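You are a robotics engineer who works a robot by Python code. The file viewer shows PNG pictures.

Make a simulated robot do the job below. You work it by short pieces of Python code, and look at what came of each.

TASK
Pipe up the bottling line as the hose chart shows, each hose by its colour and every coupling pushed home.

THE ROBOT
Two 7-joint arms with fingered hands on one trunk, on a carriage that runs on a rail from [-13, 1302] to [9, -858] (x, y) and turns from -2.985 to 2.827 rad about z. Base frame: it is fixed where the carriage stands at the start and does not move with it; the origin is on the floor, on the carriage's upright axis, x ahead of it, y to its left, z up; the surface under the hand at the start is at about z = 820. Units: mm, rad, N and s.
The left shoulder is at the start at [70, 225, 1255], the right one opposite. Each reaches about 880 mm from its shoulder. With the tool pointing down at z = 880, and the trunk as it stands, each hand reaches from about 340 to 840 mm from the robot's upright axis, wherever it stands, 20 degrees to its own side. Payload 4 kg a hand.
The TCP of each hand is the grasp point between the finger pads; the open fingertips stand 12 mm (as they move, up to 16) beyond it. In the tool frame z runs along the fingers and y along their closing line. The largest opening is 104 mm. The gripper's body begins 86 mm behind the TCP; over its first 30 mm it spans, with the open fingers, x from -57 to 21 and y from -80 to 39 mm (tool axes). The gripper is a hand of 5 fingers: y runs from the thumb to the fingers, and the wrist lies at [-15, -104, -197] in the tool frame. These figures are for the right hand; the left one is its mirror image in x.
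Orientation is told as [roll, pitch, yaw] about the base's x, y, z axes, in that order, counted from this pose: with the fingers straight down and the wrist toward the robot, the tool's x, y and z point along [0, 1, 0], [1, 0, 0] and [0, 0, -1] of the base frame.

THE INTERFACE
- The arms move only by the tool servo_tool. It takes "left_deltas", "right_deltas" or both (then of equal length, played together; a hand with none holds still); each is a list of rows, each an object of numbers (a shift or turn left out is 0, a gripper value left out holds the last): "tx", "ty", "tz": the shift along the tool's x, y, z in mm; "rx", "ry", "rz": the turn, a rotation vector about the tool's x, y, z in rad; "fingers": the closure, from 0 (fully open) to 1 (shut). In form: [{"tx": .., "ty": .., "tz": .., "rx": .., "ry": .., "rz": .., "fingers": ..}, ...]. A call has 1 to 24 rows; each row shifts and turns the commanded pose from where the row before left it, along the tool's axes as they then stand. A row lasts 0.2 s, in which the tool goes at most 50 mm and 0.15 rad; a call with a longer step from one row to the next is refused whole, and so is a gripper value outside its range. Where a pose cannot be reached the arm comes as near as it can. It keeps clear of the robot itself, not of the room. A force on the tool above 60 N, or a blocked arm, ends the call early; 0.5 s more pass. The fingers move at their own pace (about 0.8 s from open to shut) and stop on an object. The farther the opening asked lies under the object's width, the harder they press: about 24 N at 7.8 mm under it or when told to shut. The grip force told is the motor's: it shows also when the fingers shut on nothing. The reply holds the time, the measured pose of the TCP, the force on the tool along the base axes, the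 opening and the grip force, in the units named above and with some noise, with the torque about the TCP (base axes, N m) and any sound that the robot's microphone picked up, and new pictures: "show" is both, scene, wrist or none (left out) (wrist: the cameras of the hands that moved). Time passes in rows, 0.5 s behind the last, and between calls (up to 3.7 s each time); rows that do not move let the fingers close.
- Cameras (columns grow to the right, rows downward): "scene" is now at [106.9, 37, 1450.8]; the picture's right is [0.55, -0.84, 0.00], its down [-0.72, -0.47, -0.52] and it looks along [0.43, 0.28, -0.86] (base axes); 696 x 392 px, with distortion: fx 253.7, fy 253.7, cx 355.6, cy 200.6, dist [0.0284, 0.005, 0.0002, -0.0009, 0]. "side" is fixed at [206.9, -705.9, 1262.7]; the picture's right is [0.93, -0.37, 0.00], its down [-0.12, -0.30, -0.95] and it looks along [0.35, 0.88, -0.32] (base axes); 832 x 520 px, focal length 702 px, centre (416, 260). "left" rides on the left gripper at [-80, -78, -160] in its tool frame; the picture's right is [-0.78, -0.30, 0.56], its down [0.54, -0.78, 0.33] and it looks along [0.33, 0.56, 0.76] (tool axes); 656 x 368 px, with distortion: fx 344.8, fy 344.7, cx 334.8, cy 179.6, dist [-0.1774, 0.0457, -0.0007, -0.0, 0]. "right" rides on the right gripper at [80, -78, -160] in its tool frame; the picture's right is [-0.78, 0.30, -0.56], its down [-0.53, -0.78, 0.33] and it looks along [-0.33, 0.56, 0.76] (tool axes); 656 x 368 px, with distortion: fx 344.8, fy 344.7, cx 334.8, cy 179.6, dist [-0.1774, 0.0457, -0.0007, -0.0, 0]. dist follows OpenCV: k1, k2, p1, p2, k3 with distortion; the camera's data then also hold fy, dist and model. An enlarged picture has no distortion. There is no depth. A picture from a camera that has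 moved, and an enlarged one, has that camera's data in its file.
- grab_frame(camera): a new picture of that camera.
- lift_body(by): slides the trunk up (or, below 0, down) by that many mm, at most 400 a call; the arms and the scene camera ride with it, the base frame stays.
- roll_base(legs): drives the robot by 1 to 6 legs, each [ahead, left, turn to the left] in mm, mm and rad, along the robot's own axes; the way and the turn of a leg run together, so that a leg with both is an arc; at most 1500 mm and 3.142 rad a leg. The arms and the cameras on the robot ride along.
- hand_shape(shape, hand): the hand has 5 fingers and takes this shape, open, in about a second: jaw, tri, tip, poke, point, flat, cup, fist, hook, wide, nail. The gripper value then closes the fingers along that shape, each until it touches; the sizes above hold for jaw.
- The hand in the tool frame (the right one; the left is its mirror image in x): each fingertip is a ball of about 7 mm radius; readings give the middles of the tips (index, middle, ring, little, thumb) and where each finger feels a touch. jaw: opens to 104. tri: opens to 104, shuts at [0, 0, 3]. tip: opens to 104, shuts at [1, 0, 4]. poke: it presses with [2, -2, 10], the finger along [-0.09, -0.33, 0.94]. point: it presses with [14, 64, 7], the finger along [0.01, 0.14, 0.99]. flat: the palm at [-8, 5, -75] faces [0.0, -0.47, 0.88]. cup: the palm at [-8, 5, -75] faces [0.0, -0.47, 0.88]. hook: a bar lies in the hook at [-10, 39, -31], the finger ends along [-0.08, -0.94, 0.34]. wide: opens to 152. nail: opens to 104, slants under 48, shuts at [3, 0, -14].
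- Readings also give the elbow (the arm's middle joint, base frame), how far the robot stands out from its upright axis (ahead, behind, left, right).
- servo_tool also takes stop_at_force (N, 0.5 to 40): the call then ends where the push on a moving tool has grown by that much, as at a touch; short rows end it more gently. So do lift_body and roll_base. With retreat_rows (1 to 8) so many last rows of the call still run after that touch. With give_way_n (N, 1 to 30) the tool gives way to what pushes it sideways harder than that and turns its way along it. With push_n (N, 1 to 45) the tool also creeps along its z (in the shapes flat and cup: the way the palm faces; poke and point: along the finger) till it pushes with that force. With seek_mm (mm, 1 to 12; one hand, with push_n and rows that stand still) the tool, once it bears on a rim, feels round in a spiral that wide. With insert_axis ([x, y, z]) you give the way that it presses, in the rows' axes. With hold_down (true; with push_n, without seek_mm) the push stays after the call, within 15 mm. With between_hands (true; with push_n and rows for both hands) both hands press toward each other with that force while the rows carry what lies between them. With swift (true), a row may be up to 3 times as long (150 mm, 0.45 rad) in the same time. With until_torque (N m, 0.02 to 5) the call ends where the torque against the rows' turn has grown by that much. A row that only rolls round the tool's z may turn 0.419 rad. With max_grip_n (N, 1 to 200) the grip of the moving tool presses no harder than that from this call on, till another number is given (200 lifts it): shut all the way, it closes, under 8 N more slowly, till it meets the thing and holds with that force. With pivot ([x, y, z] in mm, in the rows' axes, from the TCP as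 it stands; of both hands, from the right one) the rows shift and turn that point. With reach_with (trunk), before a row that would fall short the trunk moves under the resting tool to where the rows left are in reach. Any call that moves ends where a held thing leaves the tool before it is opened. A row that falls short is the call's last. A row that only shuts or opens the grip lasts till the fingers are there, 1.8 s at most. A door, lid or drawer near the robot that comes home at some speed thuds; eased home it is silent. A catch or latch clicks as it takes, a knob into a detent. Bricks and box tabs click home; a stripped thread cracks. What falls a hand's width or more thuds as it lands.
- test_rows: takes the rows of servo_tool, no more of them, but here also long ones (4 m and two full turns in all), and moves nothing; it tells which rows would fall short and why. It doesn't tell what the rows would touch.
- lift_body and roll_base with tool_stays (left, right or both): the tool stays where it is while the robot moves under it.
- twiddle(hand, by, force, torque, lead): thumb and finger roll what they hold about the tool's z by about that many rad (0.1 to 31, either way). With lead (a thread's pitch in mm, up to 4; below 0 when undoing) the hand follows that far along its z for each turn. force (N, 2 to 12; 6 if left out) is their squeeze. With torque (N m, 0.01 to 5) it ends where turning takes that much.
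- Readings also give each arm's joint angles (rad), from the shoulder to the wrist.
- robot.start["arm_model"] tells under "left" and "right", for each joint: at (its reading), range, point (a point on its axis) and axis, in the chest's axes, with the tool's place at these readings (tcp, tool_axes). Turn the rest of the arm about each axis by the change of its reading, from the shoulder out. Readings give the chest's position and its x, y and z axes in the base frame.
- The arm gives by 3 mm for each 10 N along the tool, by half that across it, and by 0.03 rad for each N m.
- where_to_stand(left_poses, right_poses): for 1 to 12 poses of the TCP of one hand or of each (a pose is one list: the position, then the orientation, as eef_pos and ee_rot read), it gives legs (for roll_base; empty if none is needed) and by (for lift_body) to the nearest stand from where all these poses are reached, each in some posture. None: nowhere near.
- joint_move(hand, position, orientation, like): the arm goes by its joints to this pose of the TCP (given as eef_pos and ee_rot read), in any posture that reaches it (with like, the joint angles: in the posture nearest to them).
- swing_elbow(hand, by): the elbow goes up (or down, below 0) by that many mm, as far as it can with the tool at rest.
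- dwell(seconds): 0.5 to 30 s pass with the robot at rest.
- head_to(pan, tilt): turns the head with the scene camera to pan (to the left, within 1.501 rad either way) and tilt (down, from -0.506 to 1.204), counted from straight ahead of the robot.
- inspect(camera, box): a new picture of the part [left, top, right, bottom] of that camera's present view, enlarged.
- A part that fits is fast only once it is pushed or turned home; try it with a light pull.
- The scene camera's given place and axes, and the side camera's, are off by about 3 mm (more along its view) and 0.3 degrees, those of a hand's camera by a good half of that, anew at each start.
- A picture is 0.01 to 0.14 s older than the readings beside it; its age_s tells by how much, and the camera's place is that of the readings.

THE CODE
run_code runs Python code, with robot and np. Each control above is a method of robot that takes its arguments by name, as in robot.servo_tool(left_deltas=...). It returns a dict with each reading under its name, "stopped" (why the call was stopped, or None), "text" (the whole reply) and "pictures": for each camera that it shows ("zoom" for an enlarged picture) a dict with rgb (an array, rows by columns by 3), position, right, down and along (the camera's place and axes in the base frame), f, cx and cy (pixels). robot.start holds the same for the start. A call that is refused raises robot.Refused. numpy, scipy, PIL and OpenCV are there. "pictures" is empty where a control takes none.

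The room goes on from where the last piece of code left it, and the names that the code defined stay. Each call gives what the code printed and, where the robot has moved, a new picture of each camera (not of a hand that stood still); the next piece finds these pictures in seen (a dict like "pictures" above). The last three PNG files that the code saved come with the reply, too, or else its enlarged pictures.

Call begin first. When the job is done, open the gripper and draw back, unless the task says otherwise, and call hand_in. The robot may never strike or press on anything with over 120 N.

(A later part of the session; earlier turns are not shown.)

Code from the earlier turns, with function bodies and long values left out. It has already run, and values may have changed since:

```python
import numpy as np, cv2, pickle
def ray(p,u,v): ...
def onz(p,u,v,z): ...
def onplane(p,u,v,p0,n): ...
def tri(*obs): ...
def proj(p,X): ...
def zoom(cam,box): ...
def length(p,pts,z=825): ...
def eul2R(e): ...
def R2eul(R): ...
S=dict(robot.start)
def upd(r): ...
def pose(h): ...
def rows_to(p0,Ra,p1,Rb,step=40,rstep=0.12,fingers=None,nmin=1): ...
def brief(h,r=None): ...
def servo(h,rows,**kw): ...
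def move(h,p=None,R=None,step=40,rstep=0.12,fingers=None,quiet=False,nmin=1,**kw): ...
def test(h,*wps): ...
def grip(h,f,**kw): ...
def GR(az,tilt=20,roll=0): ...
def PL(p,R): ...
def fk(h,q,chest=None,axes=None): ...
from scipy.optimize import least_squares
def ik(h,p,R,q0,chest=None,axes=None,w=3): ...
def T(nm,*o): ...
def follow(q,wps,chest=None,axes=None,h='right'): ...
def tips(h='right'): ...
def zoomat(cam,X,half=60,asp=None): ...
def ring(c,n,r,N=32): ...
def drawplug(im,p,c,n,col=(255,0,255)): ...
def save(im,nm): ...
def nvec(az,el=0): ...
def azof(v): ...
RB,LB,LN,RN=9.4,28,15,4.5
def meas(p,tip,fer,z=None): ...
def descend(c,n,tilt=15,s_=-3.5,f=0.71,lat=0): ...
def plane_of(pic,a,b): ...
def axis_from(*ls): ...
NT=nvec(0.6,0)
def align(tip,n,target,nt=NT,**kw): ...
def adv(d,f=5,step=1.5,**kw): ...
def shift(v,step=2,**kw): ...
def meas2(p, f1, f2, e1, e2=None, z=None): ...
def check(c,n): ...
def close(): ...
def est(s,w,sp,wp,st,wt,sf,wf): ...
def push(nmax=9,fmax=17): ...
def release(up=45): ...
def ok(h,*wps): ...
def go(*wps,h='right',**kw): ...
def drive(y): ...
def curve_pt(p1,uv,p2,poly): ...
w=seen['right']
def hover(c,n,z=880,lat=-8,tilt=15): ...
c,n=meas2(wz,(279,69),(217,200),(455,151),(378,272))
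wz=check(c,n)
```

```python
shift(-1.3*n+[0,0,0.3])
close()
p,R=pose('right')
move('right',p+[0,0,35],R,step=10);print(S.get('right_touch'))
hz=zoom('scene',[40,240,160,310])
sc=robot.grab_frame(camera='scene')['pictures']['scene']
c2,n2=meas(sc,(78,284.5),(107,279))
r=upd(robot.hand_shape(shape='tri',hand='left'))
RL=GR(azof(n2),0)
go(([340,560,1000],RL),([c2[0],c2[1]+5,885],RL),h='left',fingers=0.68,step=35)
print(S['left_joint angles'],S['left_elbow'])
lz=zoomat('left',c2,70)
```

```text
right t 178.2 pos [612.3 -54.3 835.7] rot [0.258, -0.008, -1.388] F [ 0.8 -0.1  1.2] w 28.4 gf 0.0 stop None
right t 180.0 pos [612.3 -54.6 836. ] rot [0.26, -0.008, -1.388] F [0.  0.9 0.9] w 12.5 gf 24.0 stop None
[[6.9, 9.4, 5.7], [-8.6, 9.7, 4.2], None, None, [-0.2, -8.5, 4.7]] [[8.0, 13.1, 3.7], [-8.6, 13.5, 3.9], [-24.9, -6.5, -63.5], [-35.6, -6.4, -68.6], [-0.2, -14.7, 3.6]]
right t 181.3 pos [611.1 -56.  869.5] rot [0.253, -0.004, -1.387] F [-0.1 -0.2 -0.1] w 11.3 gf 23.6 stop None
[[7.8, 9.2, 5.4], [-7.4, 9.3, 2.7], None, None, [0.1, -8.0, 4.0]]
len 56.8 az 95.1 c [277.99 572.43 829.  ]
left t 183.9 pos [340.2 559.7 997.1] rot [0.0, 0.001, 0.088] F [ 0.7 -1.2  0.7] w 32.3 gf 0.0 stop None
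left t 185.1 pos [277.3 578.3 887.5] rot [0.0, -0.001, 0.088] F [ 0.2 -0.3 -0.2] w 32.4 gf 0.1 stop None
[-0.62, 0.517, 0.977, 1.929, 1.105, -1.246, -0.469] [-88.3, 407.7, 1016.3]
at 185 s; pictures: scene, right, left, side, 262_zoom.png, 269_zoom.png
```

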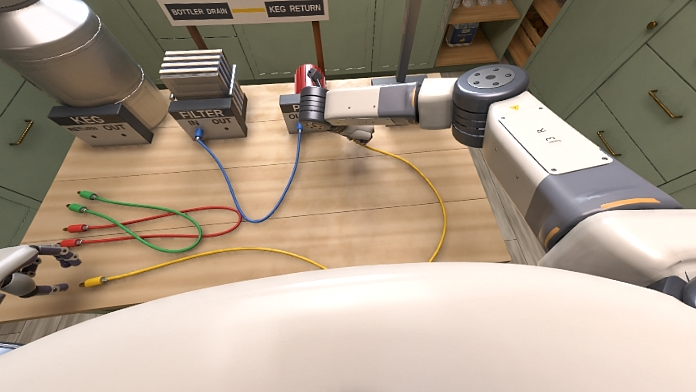

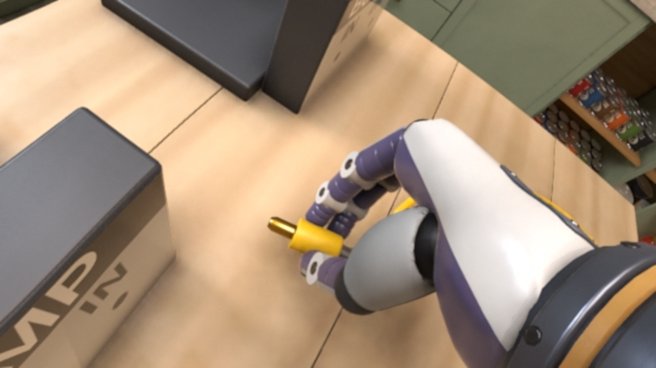

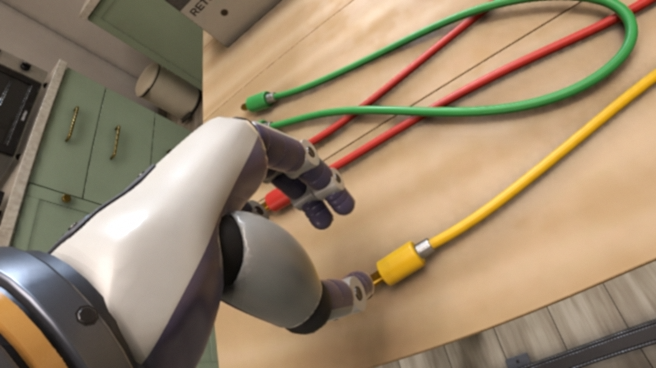

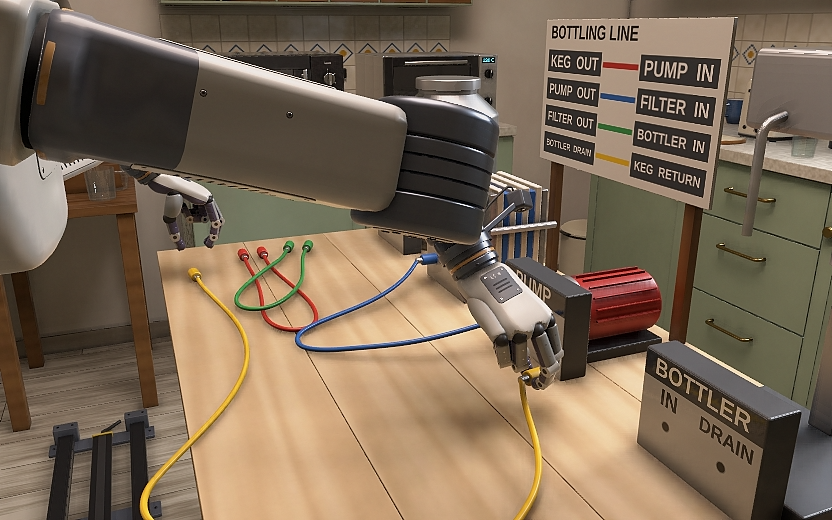

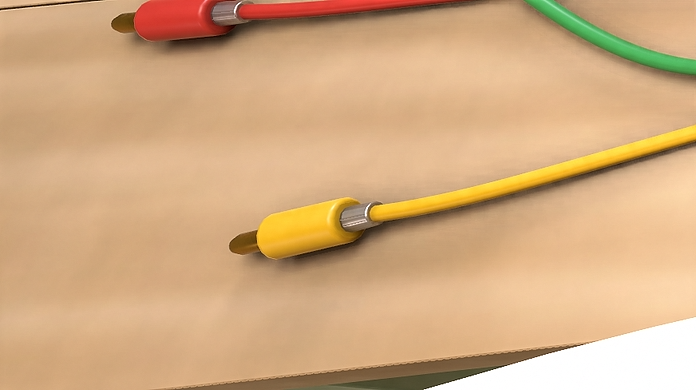

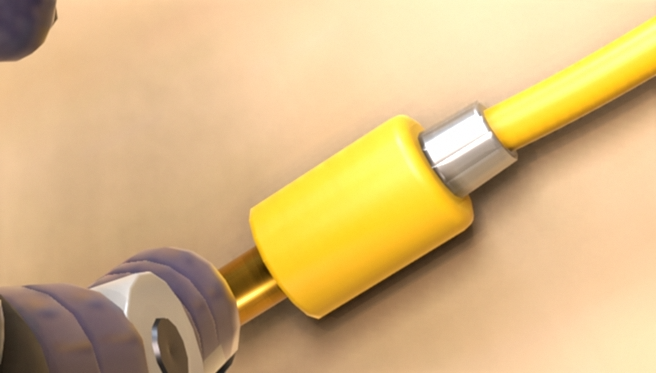

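```python
c2,n2=meas2(lz,(250,211),(318,319),(398,117),(470,226))
RL=GR(azof(n2),0)
go(([c2[0],c2[1],850],RL),h='left',step=20)
move('left',[c2[0],c2[1],833],RL,step=4,stop_at_force=3)
print(S.get('left_touch'))
grip('left',1.0,max_grip_n=7);grip('left',1.0,max_grip_n=15);brief('left');print(S.get('left_touch'))
go(([c2[0]+2,c2[1]+5,848],RL),([292,722,848],GR(92,0)),h='left',step=10)
```

```text
az [np.float64(98.2), np.float64(98.8)] c [269.99 568.13 829.  ]
left t 186.0 pos [271.  567.3 849.6] rot [0.001, 0.001, 0.15] F [0.1 0.5 0.1] w 32.4 gf 0.1 stop None
left t 187.4 pos [270.6 568.9 832.6] rot [0.001, 0.001, 0.148] F [ 0.3 -1.2 -0.1] w 32.4 gf 0.1 stop None
None
left t 189.6 pos [270.7 568.9 832.6] rot [0.001, 0.001, 0.15] F [-0.7 -0.2 -0.4] w 12.8 gf 15.4 stop None
[[-9.0, 9.0, 4.3], [8.7, 9.0, 3.9], None, None, [-0.9, -9.8, 3.2]]
left t 190.5 pos [270.4 572.4 848.1] rot [0.001, 0.001, 0.148] F [-0.7 -0.5 -1. ] w 13.5 gf 15.1 stop None
left t 194.1 pos [292.1 721.9 847.8] rot [-0.004, -0.004, 0.042] F [ 0.1  0.2 -0.7] w 13.5 gf 14.6 stop None
at 194 s; pictures: scene, left, side
```

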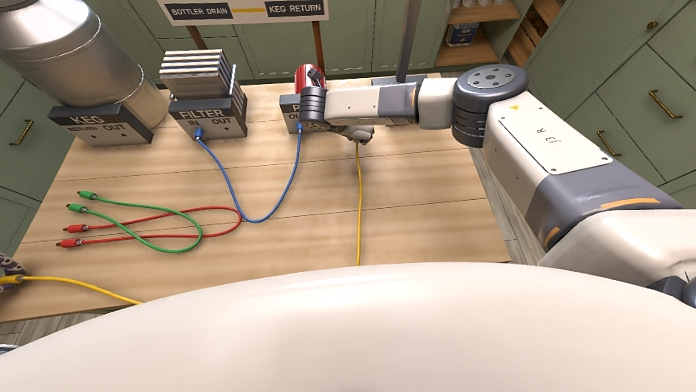

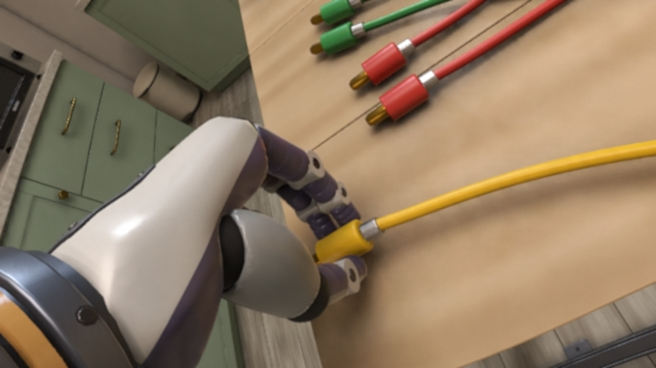

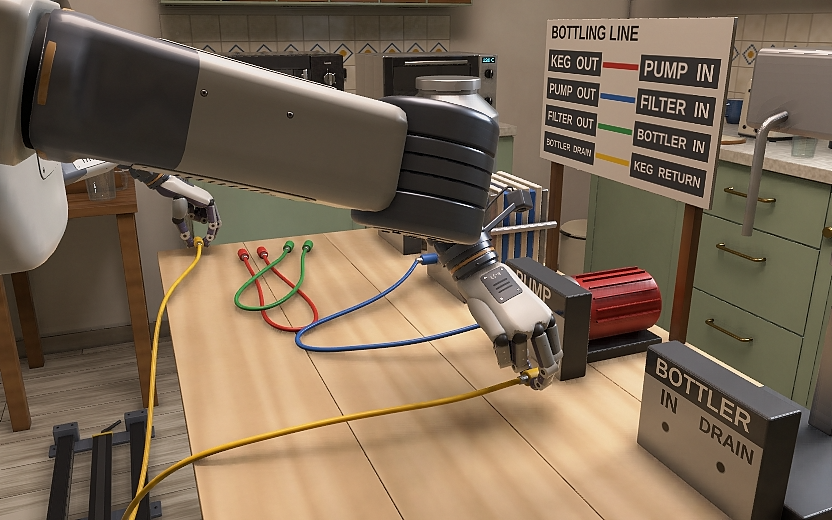

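```python
go(([600,-120,890],GR(3,16)),([612,-278,876],GR(0,16)),step=15)
print(S.get('right_touch'),S['right_joint angles'],S['right_elbow'])
s1=zoom('side',[620,400,780,500])
w1=zoom('right',[160,150,360,280])
```

```text
right t 197.5 pos [ 599.  -121.   891.2] rot [0.284, 0.001, -1.518] F [-0.8  0.  -0.4] w 11.8 gf 24.1 stop None
right t 200.1 pos [ 612.6 -276.6  875.5] rot [0.283, 0.002, -1.572] F [-0.2  0.1 -0.8] w 10.9 gf 24.0 stop None
[[8.2, 7.7, 4.4], [-7.5, 9.4, 4.7], None, None, [-1.1, -9.7, 3.3]] [1.342, 0.599, -1.819, 1.482, -2.3, 1.609, -0.431] [356.4, -400.1, 1181.1]
at 200 s; pictures: scene, right, side, 283_zoom.png, 284_zoom.png
```

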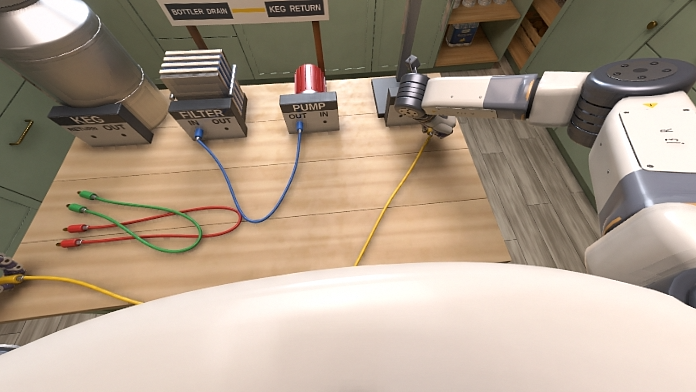

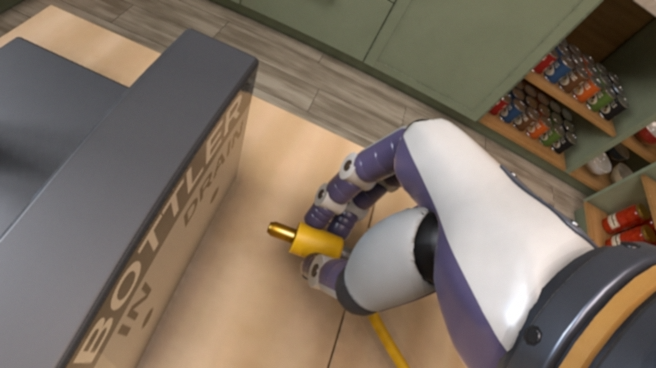

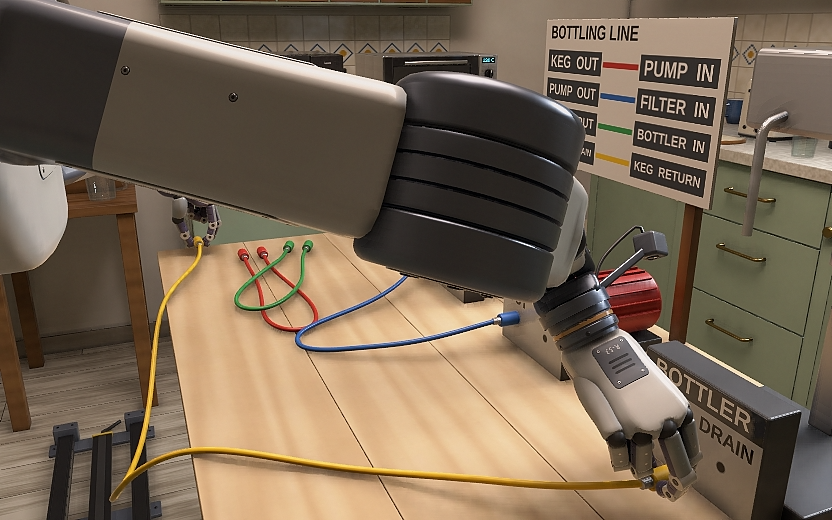

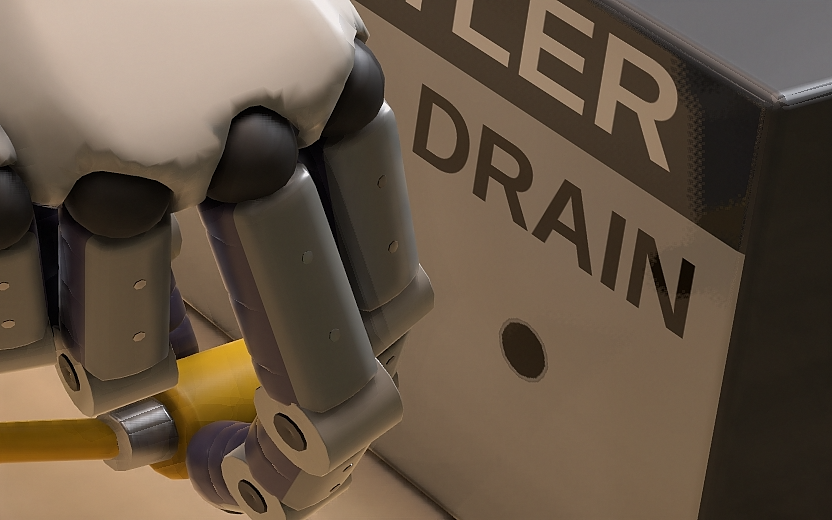

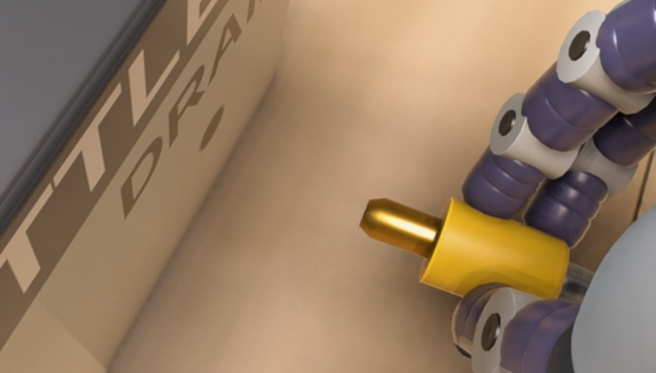

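```python
def dray(p,uv,X):
    o,d=ray(p,*uv);v=X-o;return v-d*(v@d)
def fitplug(pts,edges,lines,c0,n0):
    # pts: (pic,uv,s) axis points at s from the nose tip; edges: (pic,uv,r) silhouette points; lines: (pic,uv) on the axis
    def f(x):
        t=x[:3];n=nvec(x[3],x[4]);res=[]
        for p,uv,s_ in pts: res+=list(dray(p,uv,t-s_*n))
        for p,uv,r_ in edges:
            o,d=ray(p,*uv);m=np.cross(d,n);m/=np.linalg.norm(m);res.append(abs((t-o)@m)-r_)
        for p,uv in lines:
            o,d=ray(p,*uv);m=np.cross(d,n);m/=np.linalg.norm(m);res.append((t-o)@m)
        return np.array(res)
    s=least_squares(f,np.r_[c0,azof(n0),0]);print('fit',s.x,'res',s.fun);return s.x[:3],nvec(s.x[3],s.x[4])
po=T('drain',(s1,524,350),(w1,211,128))
p,R=pose('right')
tip,n=fitplug([(w1,(365,217),0),(s1,(113,443),52.5)],[(s1,(180,362),RB),(s1,(243,340),RB)],[(w1,(577,284)),(w1,(434.5,239.5)),(s1,(160,428))],p+[33,0,-6],NT)
print(R.T@(tip-p),po-tip)
c=tip-n*(LN+LB/2)
save(drawplug(w1['rgb'].copy(),w1,c,n),'a.png');save(drawplug(s1['rgb'].copy(),s1,c,n),'b.png')
```

```text
drain [ 683.41 -281.32  863.49] [2.05 2.05]
fit [ 645.43 -274.89  864.35    6.12   -3.3 ] res [ 0.64  0.24 -0.09 -0.73  0.39 -0.3  -0.19  0.16  0.6   0.18 -0.12]
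[28.41 -1.73 19.88] [37.98 -6.43 -0.86]
at 200 s; pictures: a.png, b.png
```

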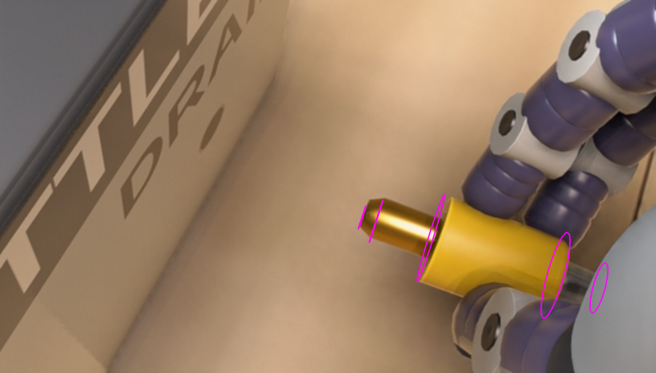

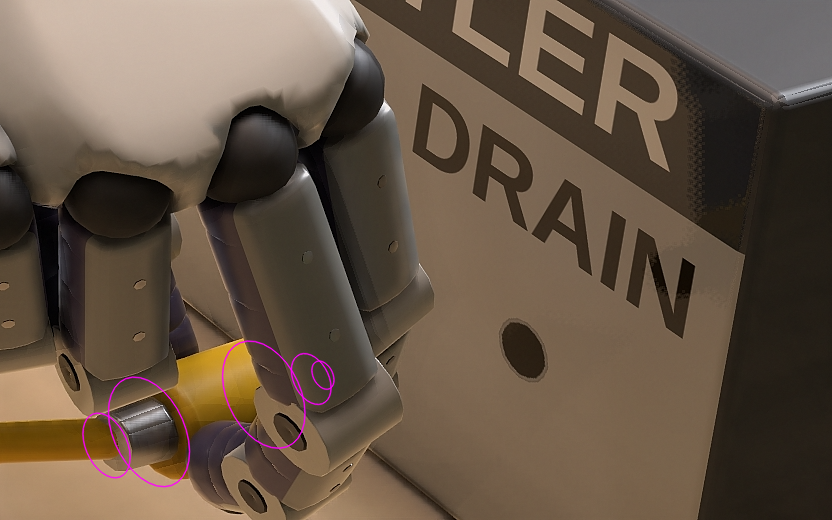

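```python
def tie(s,sp,w,wp):
    X,e=tri((s,*sp),(w,*wp));d=dray(s,sp,X)*2
    s=dict(s);s['position']=np.array(s['position'])+d;X,e=tri((s,*sp),(w,*wp));print('shift',d,'port',X);return s,X
s1c,po=tie(s1,(524,350),w1,(211,128))
tip,n=fitplug([(w1,(365,217),0),(s1c,(113,443),52.5)],[(s1c,(180,362),RB),(s1c,(243,340),RB)],[(w1,(577,284)),(w1,(434.5,239.5)),(s1c,(160,428))],p+[33,0,-6],NT)
print(R.T@(tip-p),po-tip)
align(tip,n,po-18*NT,step=10)
s2=zoom('side',[620,400,780,500])
w2=zoom('right',[220,170,360,270])
```

```text
shift [-3.15  2.11 -1.54] port [ 681.84 -280.26  862.72]
fit [ 643.99 -274.95  865.36    4.83   -1.19] res [-0.79 -0.17  0.07  0.86 -0.55  0.25 -0.12  0.05 -0.75 -0.05  0.09]
[27.31 -1.66 18.5 ] [37.84 -5.31 -2.64]
right t 202.2 pos [ 631.6 -280.5  871.2] rot [0.297, -0.002, -1.646] F [-0.3  1.2  0. ] w 10.8 gf 23.5 stop None
at 202 s; pictures: scene, right, side, 287_zoom.png, 288_zoom.png
```

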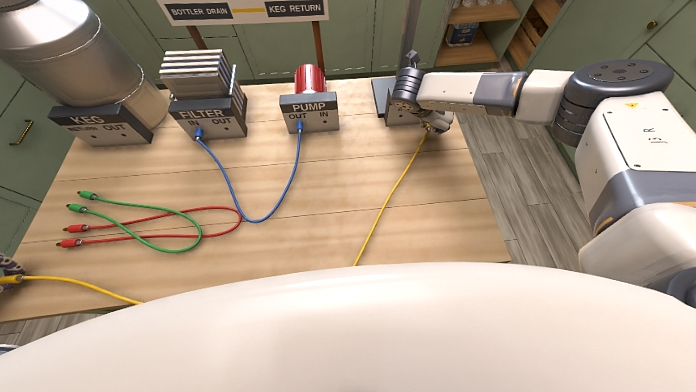

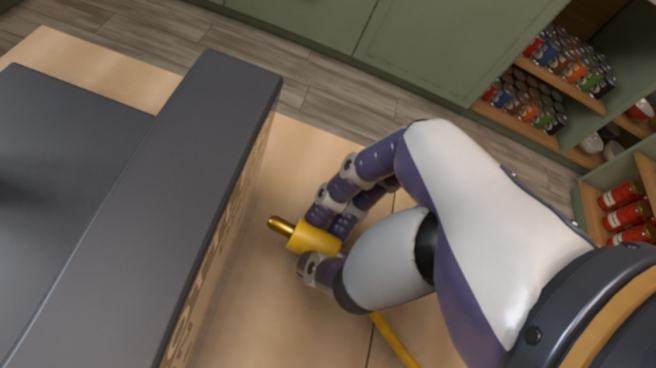

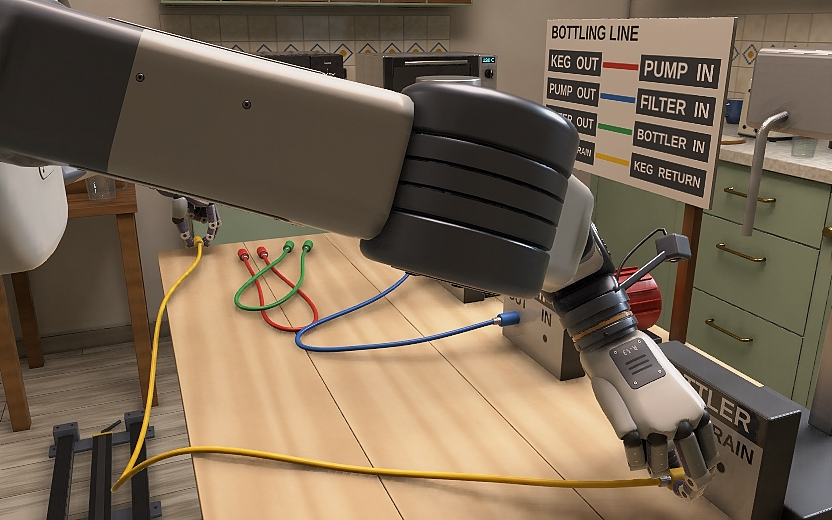

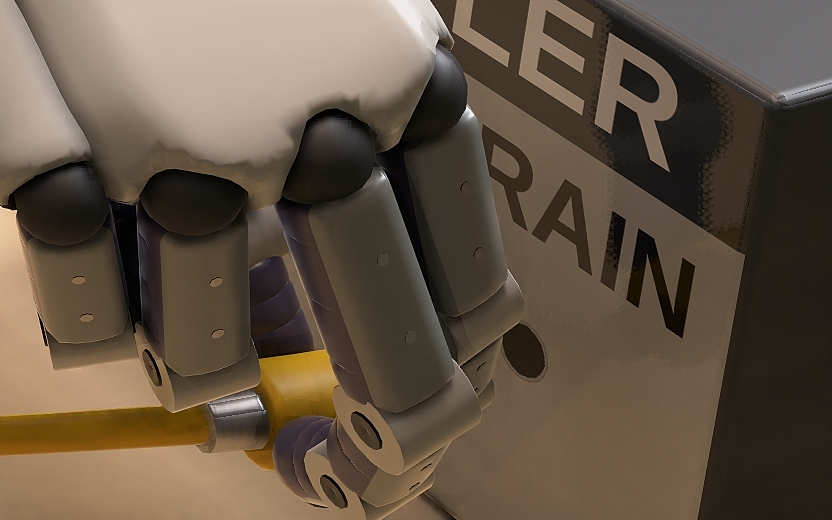

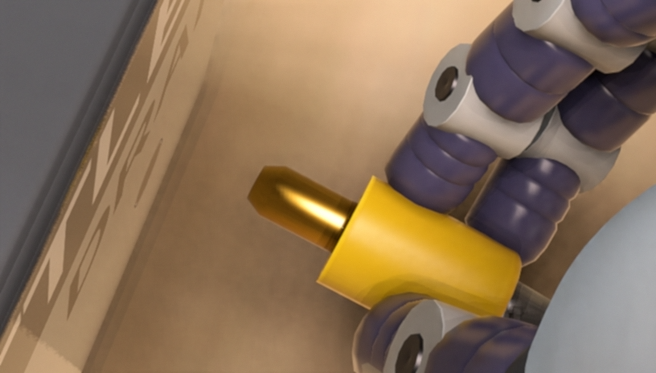

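```python
print(S.get('right_touch'),S['right_fingertips'])
r=upd(robot.dwell(seconds=1.0));brief('right');print(S.get('right_touch'),S['right_fingertips'])
s2=zoom('side',[620,400,780,500])
w2=zoom('right',[220,170,360,270])
hz=zoomat('scene',po,58)
```

```text
[[8.9, 8.7, 6.2], [-8.3, 8.0, 2.3], None, None, [1.6, -9.3, 3.7]] [[9.8, 12.0, 4.0], [-8.3, 12.0, 3.1], [-24.9, -4.6, -65.2], [-36.4, -6.1, -70.4], [1.9, -15.0, 3.6]]
right t 203.3 pos [ 631.5 -280.7  871.3] rot [0.299, -0.002, -1.644] F [-0.1  0.3  0.2] w 10.8 gf 24.2 stop None
[[8.0, 7.6, 5.3], [-8.3, 8.1, 3.1], None, None, [1.2, -9.5, 3.9]] [[9.8, 12.0, 4.0], [-8.3, 12.0, 3.1], [-24.9, -4.6, -65.2], [-36.4, -6.1, -70.4], [1.9, -15.0, 3.6]]
at 204 s; pictures: scene, side, 291_zoom.png, 292_zoom.png, 294_zoom.png
```

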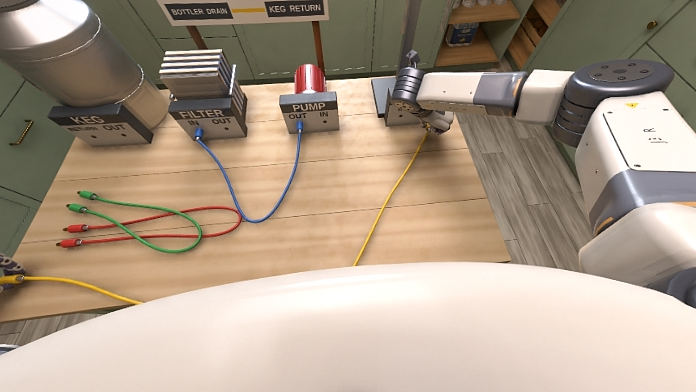

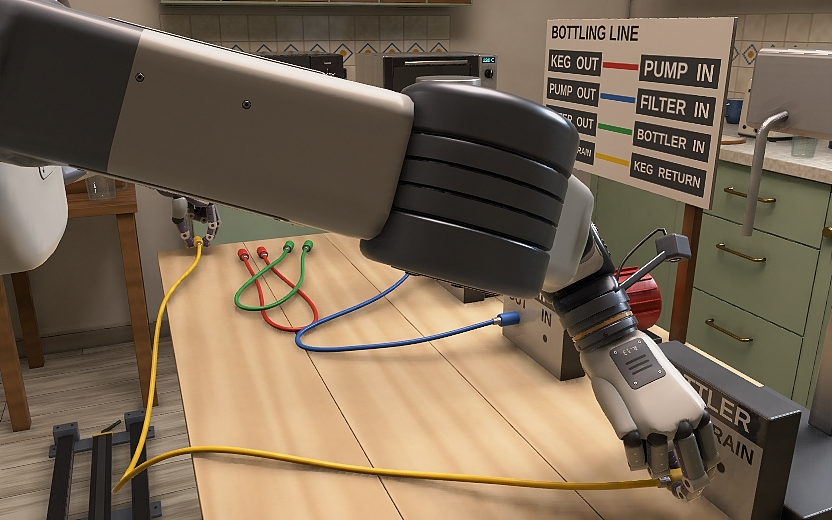

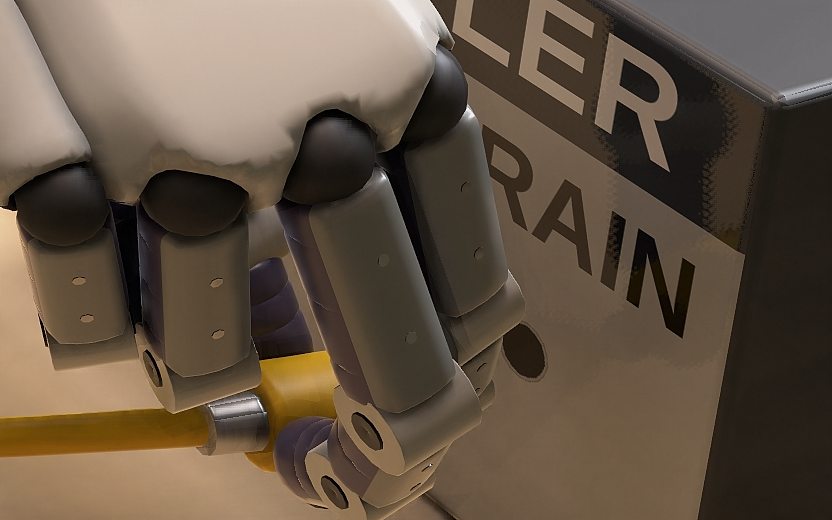

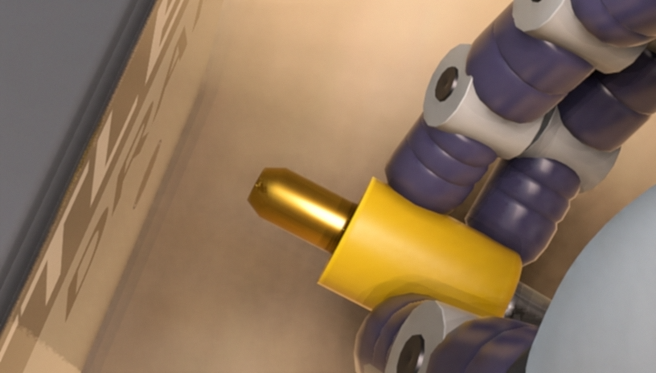

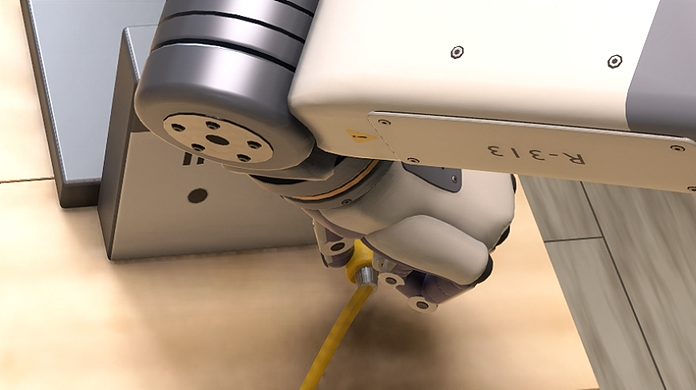

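```python
s2c,po=tie(s2,(524,350),w2,(149,176))
p,R=pose('right')
tip,n=fitplug([(w2,(256,185),0),(s2c,(204,430),52.5)],[(s2c,(265,358),RB),(s2c,(325,351),RB),(w2,(374,178),RB),(w2,(505,248),RB),(w2,(318,283),RB),(w2,(368,310),RB)],[(s2c,(255,422))],p+[33,0,-6],NT)
print(R.T@(tip-p),po-tip)
c=tip-n*(LN+LB/2)
save(drawplug(w2['rgb'].copy(),w2,c,n),'a.png');save(drawplug(s2['rgb'].copy(),s2c,c,n),'b.png')
```

```text
shift [-1.81  1.37 -0.72] port [ 682.76 -281.37  863.89]
fit [ 666.4  -285.76  864.93   -8.52    2.37] res [-0.69 -0.27  0.12  0.58 -0.36  0.21  0.53 -0.19 -0.09  0.15 -0.35 -0.33 -0.26]
[31.74  2.48 16.45] [16.36  4.39 -1.04]
at 204 s; pictures: a.png, b.png
```

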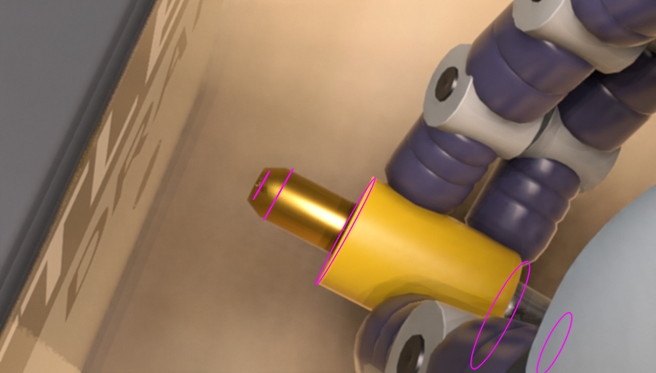

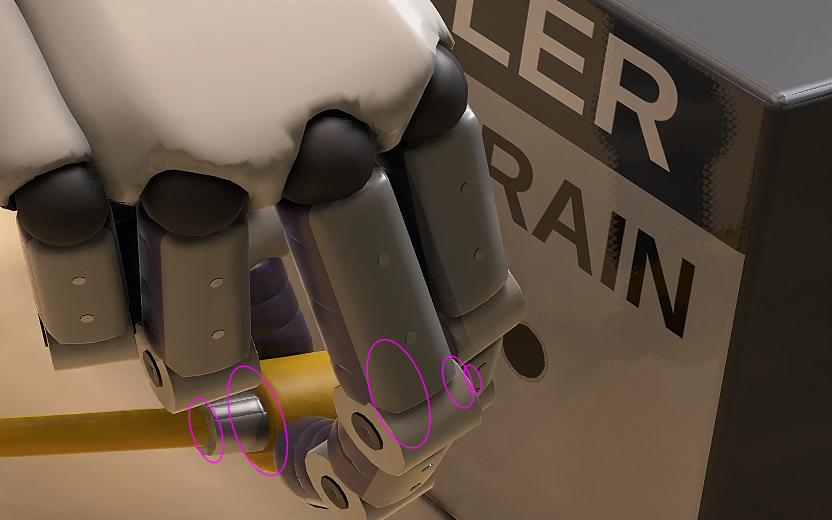

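```python
align(tip,n,po-16*NT,step=6,rstep=0.05)
s2=zoom('side',[620,400,780,500])
w2=zoom('right',[220,170,360,270])
```

```text
right t 208.6 pos [ 632.2 -280.4  872.1] rot [0.261, 0.001, -1.486] F [ 0.2  0.6 -0.5] w 11.0 gf 23.5 stop None
at 209 s; pictures: scene, right, side, 297_zoom.png, 298_zoom.png
```

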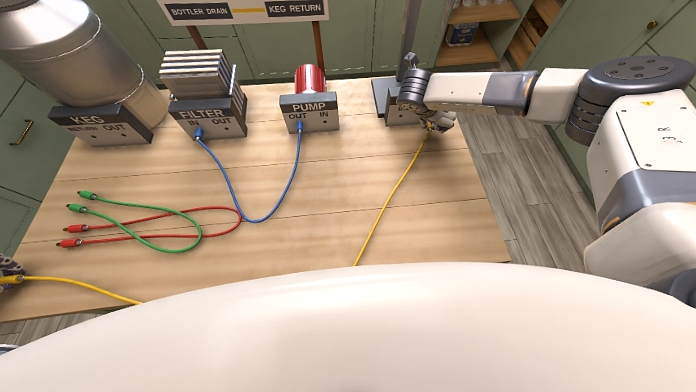

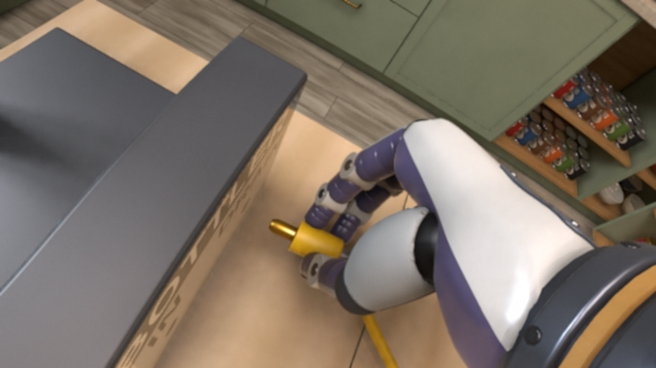

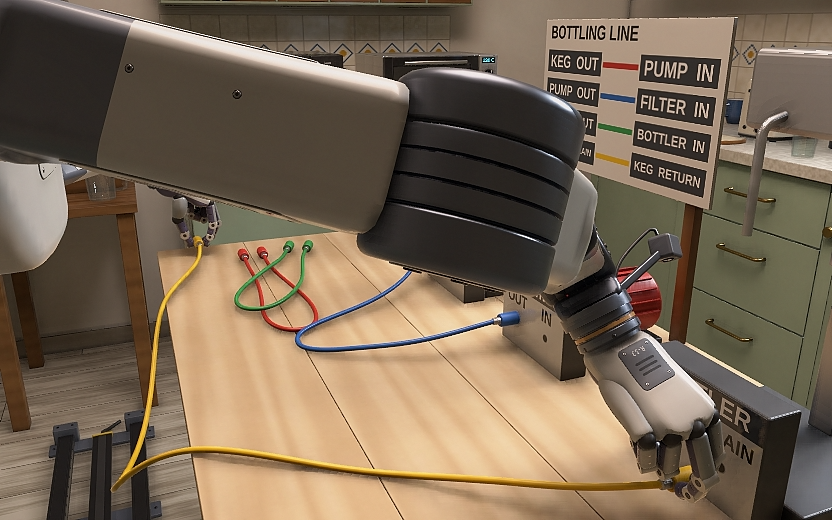

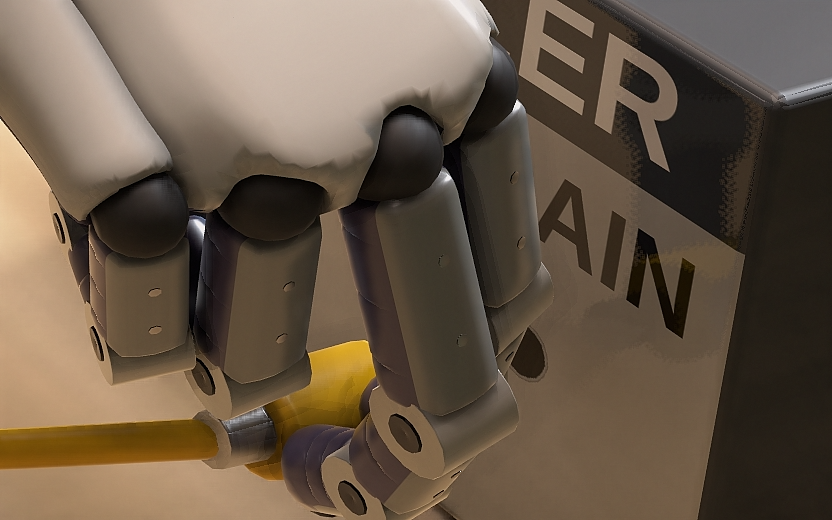

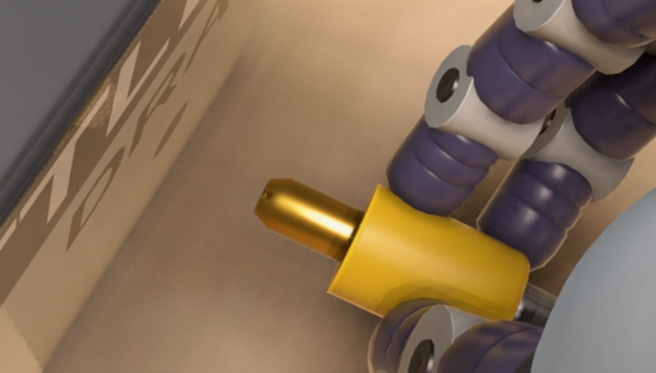

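```python
s2c,po=tie(s2,(524,350),w2,(171,129))
p,R=pose('right')
tip,n=fitplug([(w2,(262,196),0),(s2c,(205,441),51.8)],[(s2c,(312,352),RB),(s2c,(360,341),RB),(w2,(378,185),RB),(w2,(510,247),RB),(w2,(328,292),RB),(w2,(376,316),RB)],[(s2c,(260,433))],p+[33,0,-6],NT)
print(R.T@(tip-p),po-tip);print(S.get('right_touch'),S['right_fingertips'])
c=tip-n*(LN+LB/2)
save(drawplug(w2['rgb'].copy(),w2,c,n),'a.png');save(drawplug(s2['rgb'].copy(),s2c,c,n),'b.png')
```

```text
shift [-1.9   1.38 -0.81] port [ 682.93 -281.13  863.58]
fit [ 664.58 -279.9   862.08    1.54   -0.57] res [-0.97 -0.53  0.2   1.01 -0.94  0.03  0.38 -0.1  -0.14  0.74 -0.34 -0.38 -0.67]
[28.63  2.25 18.02] [18.35 -1.23  1.5 ]
[[8.2, 7.5, 5.5], [-10.3, 8.3, 4.4], None, None, [-0.6, -9.8, 4.0]] [[7.8, 11.9, 3.8], [-10.1, 11.6, 2.4], [-24.9, -4.6, -65.2], [-36.4, -6.1, -70.4], [-1.0, -14.0, 2.5]]
at 209 s; pictures: a.png, b.png
```

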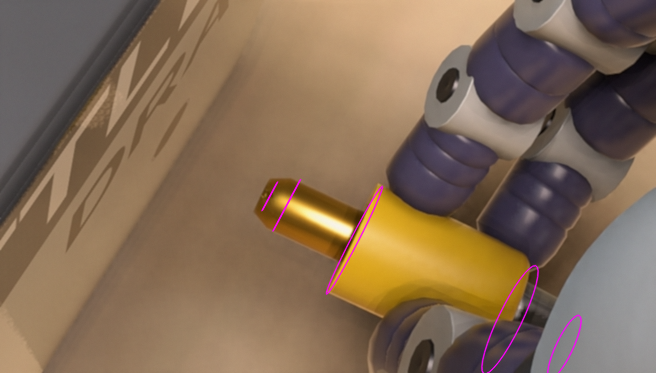

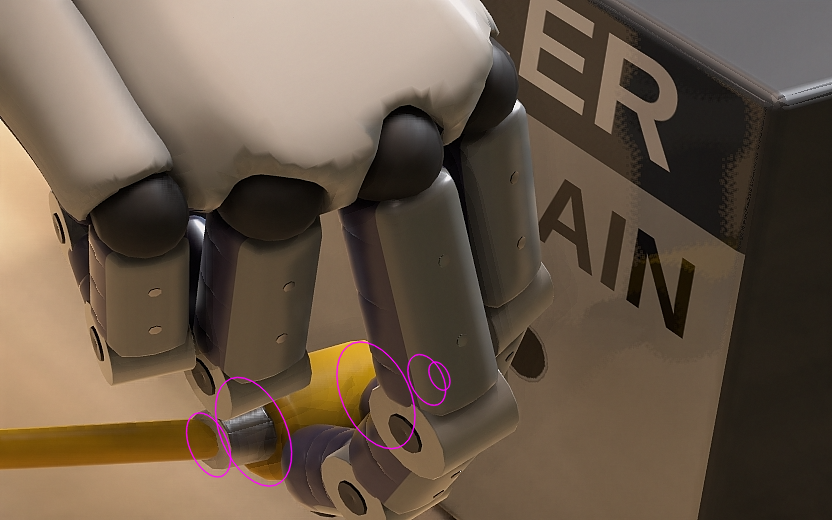

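```python
align(tip,NT,po-5*NT+[0,0.3,-0.6],step=4)
w2=zoom('right',[220,170,360,270])
r=push()
s3=zoom('side',[620,400,780,500])
w3=zoom('right',[220,170,360,270])
```

```text
STOPPED stopped in row 4 (right hand): the held thing left the tool; the commanded pose is now the measured one
right t 214.3 pos [ 646.8 -282.1  872.3] rot [0.261, 0.001, -1.488] F [ 0.4  0.1 -0.4] w 0.1 gf 3.1 stop stopped in row 4 (right hand): the held thing left the tool; the commanded pose is now the measured one
right t 216.3 pos [ 654.9 -283.9  872.6] rot [0.259, 0.001, -1.488] F [-0.3  0.6  0.7] w 0.1 gf 24.1 stop None
['right_moment: [0.02, 0.01, -0.02]'] [[8.2, 7.5, 5.5], [-10.3, 8.3, 4.4], None, None, [-0.6, -9.8, 4.0]]
right t 217.5 pos [ 659.3 -283.   872. ] rot [0.261, 0.001, -1.488] F [-0.4 -0.2 -0.1] w 0.1 gf 24.5 stop None
['right_moment: [0.0, 0.0, 0.0]'] [[8.2, 7.5, 5.5], [-10.3, 8.3, 4.4], None, None, [-0.6, -9.8, 4.0]]
right t 218.7 pos [ 661.4 -282.7  872.4] rot [0.261, 0.001, -1.488] F [-0.6 -0.1 -0.6] w 0.1 gf 24.0 stop None
['right_moment: [0.03, 0.02, 0.02]'] [[8.2, 7.5, 5.5], [-10.3, 8.3, 4.4], None, None, [-0.6, -9.8, 4.0]]
right t 219.8 pos [ 664.3 -282.3  871.8] rot [0.259, 0.001, -1.488] F [0.5 0.1 0.5] w 0.1 gf 24.2 stop None
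['right_moment: [0.0, 0.01, 0.01]'] [[8.2, 7.5, 5.5], [-10.3, 8.3, 4.4], None, None, [-0.6, -9.8, 4.0]]
right t 220.9 pos [ 667.5 -282.   872.3] rot [0.259, 0.001, -1.488] F [0.1 0.4 0.6] w 0.1 gf 24.2 stop None
['right_moment: [0.01, -0.01, 0.05]'] [[8.2, 7.5, 5.5], [-10.3, 8.3, 4.4], None, None, [-0.6, -9.8, 4.0]]
right t 221.8 pos [ 668.9 -283.4  872.4] rot [0.258, 0.002, -1.491] F [-3.7  0.5 -0.3] w 0.1 gf 23.8 stop None
['right_moment: [-0.01, 0.0, -0.01]'] [[8.2, 7.5, 5.5], [-10.3, 8.3, 4.4], None, None, [-0.6, -9.8, 4.0]]
right t 222.8 pos [ 669.3 -283.6  872.4] rot [0.257, 0.0, -1.492] F [-9.2 -0.4 -0.2] w 0.1 gf 23.6 stop None
['right_moment: [-0.01, 0.0, -0.02]'] [[8.2, 7.5, 5.5], [-10.3, 8.3, 4.4], None, None, [-0.6, -9.8, 4.0]]
right t 224.0 pos [ 669.9 -286.8  870.6] rot [0.254, 0.0, -1.497] F [-17.9  -3.3  -0.8] w 0.1 gf 24.1 stop None
['right_moment: [0.02, -0.17, -0.08]'] [[12.1, 2.6, -0.5], None, None, None, None]
at 224 s; pictures: scene, right, side, 301_zoom.png, 310_zoom.png, 311_zoom.png
```

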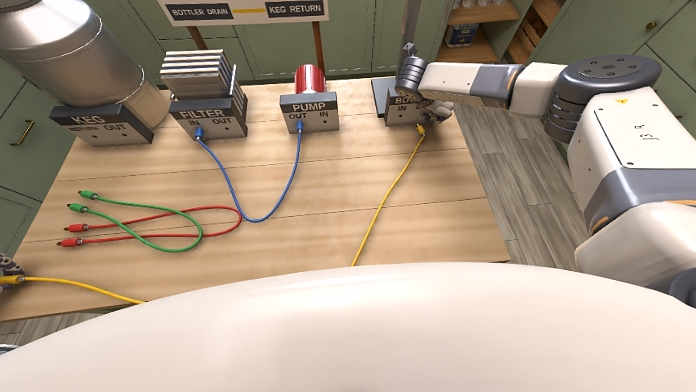

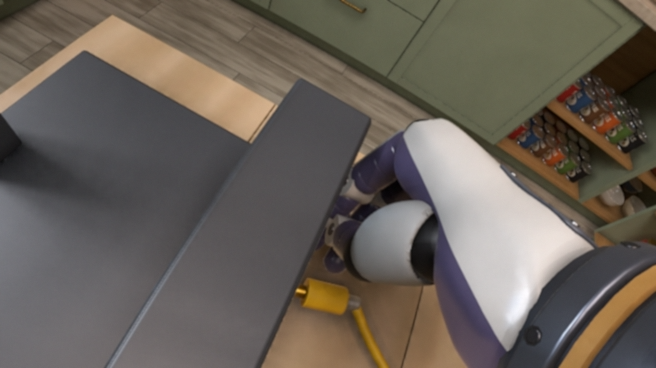

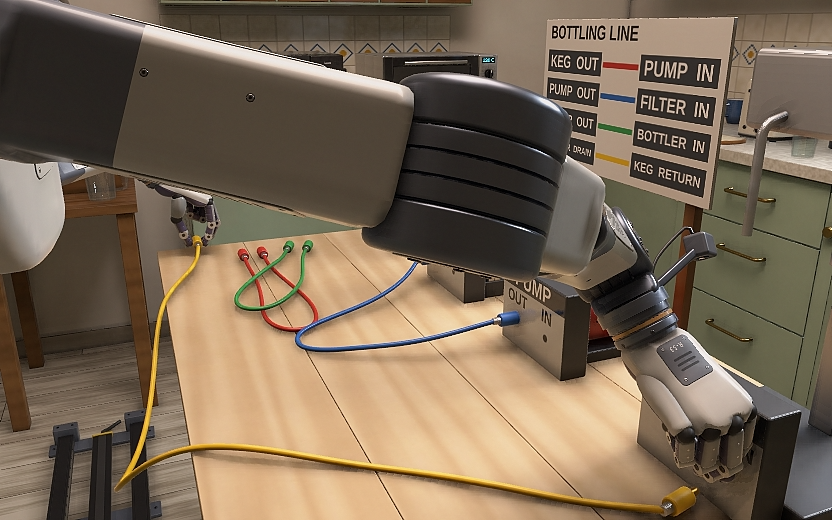

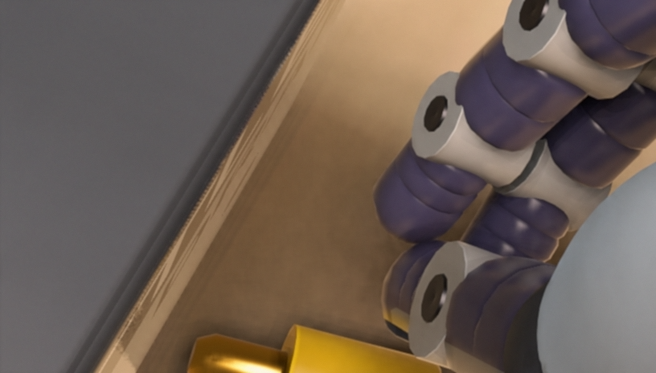

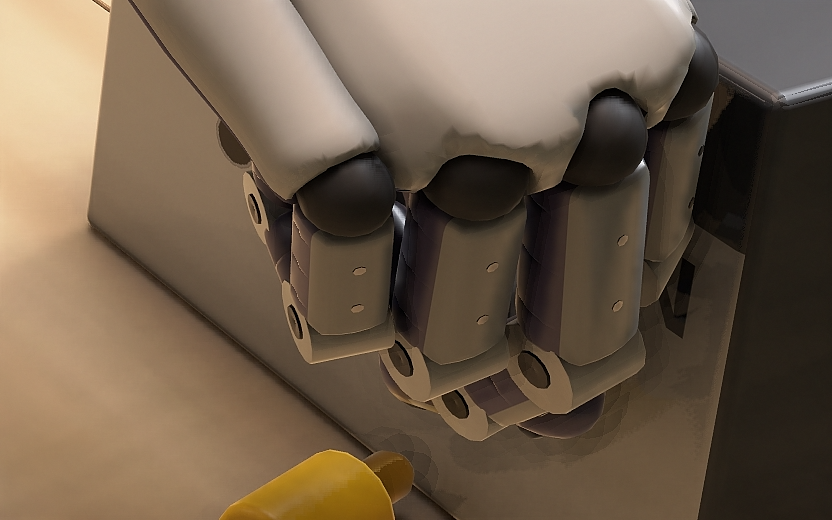

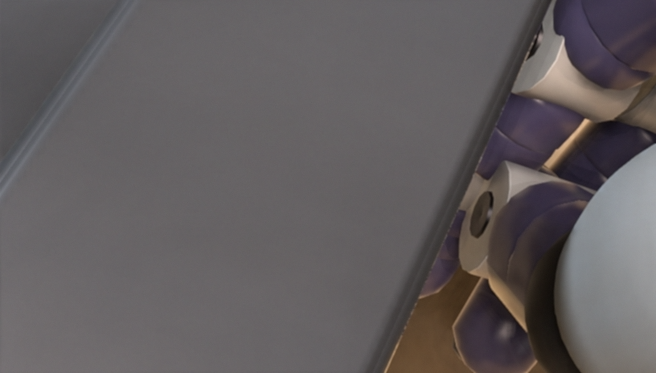

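```python
shift([-25,0,0],step=4)
grip('right',0.68)
shift([-15,0,15],step=6)
def upd(r):
    for k in ('left_touch','right_touch'): S.pop(k,None)
    for k,v in r.items():
        if k!='pictures': S[k]=v
    return r
def held():
    if S['right_gripper_width']<7 or (S.get('stopped') and 'left the tool' in S['stopped']): raise RuntimeError('plug lost')
def push(nmax=9,fmax=17):
    held();r=adv(9,f=7,step=1.5);held()
    if r['stopped']: return r
    for i in range(nmax):
        r=adv(3,f=12,step=1);held()
        if r['stopped'] or S['right_contact_force'][0]<-fmax: break
    return r
wz=zoomat('right',[655,-262,829],70)
print(S.get('left_touch'),S['left_gripper_width'])
```

```text
right t 227.6 pos [ 652.5 -282.8  873.2] rot [0.26, 0.002, -1.487] F [0.  0.4 0.4] w 0.1 gf 24.7 stop None
right t 234.4 pos [ 637.9 -283.2  887.3] rot [0.26, 0.002, -1.487] F [-1.  -0.2  1.3] w 14.4 gf 0.1 stop None
[[-9.3, 7.8, 3.2], [8.1, 9.6, 4.1], None, None, [-1.4, -9.8, 2.8]] 13.2
at 235 s; pictures: scene, right, side, 317_zoom.png
```

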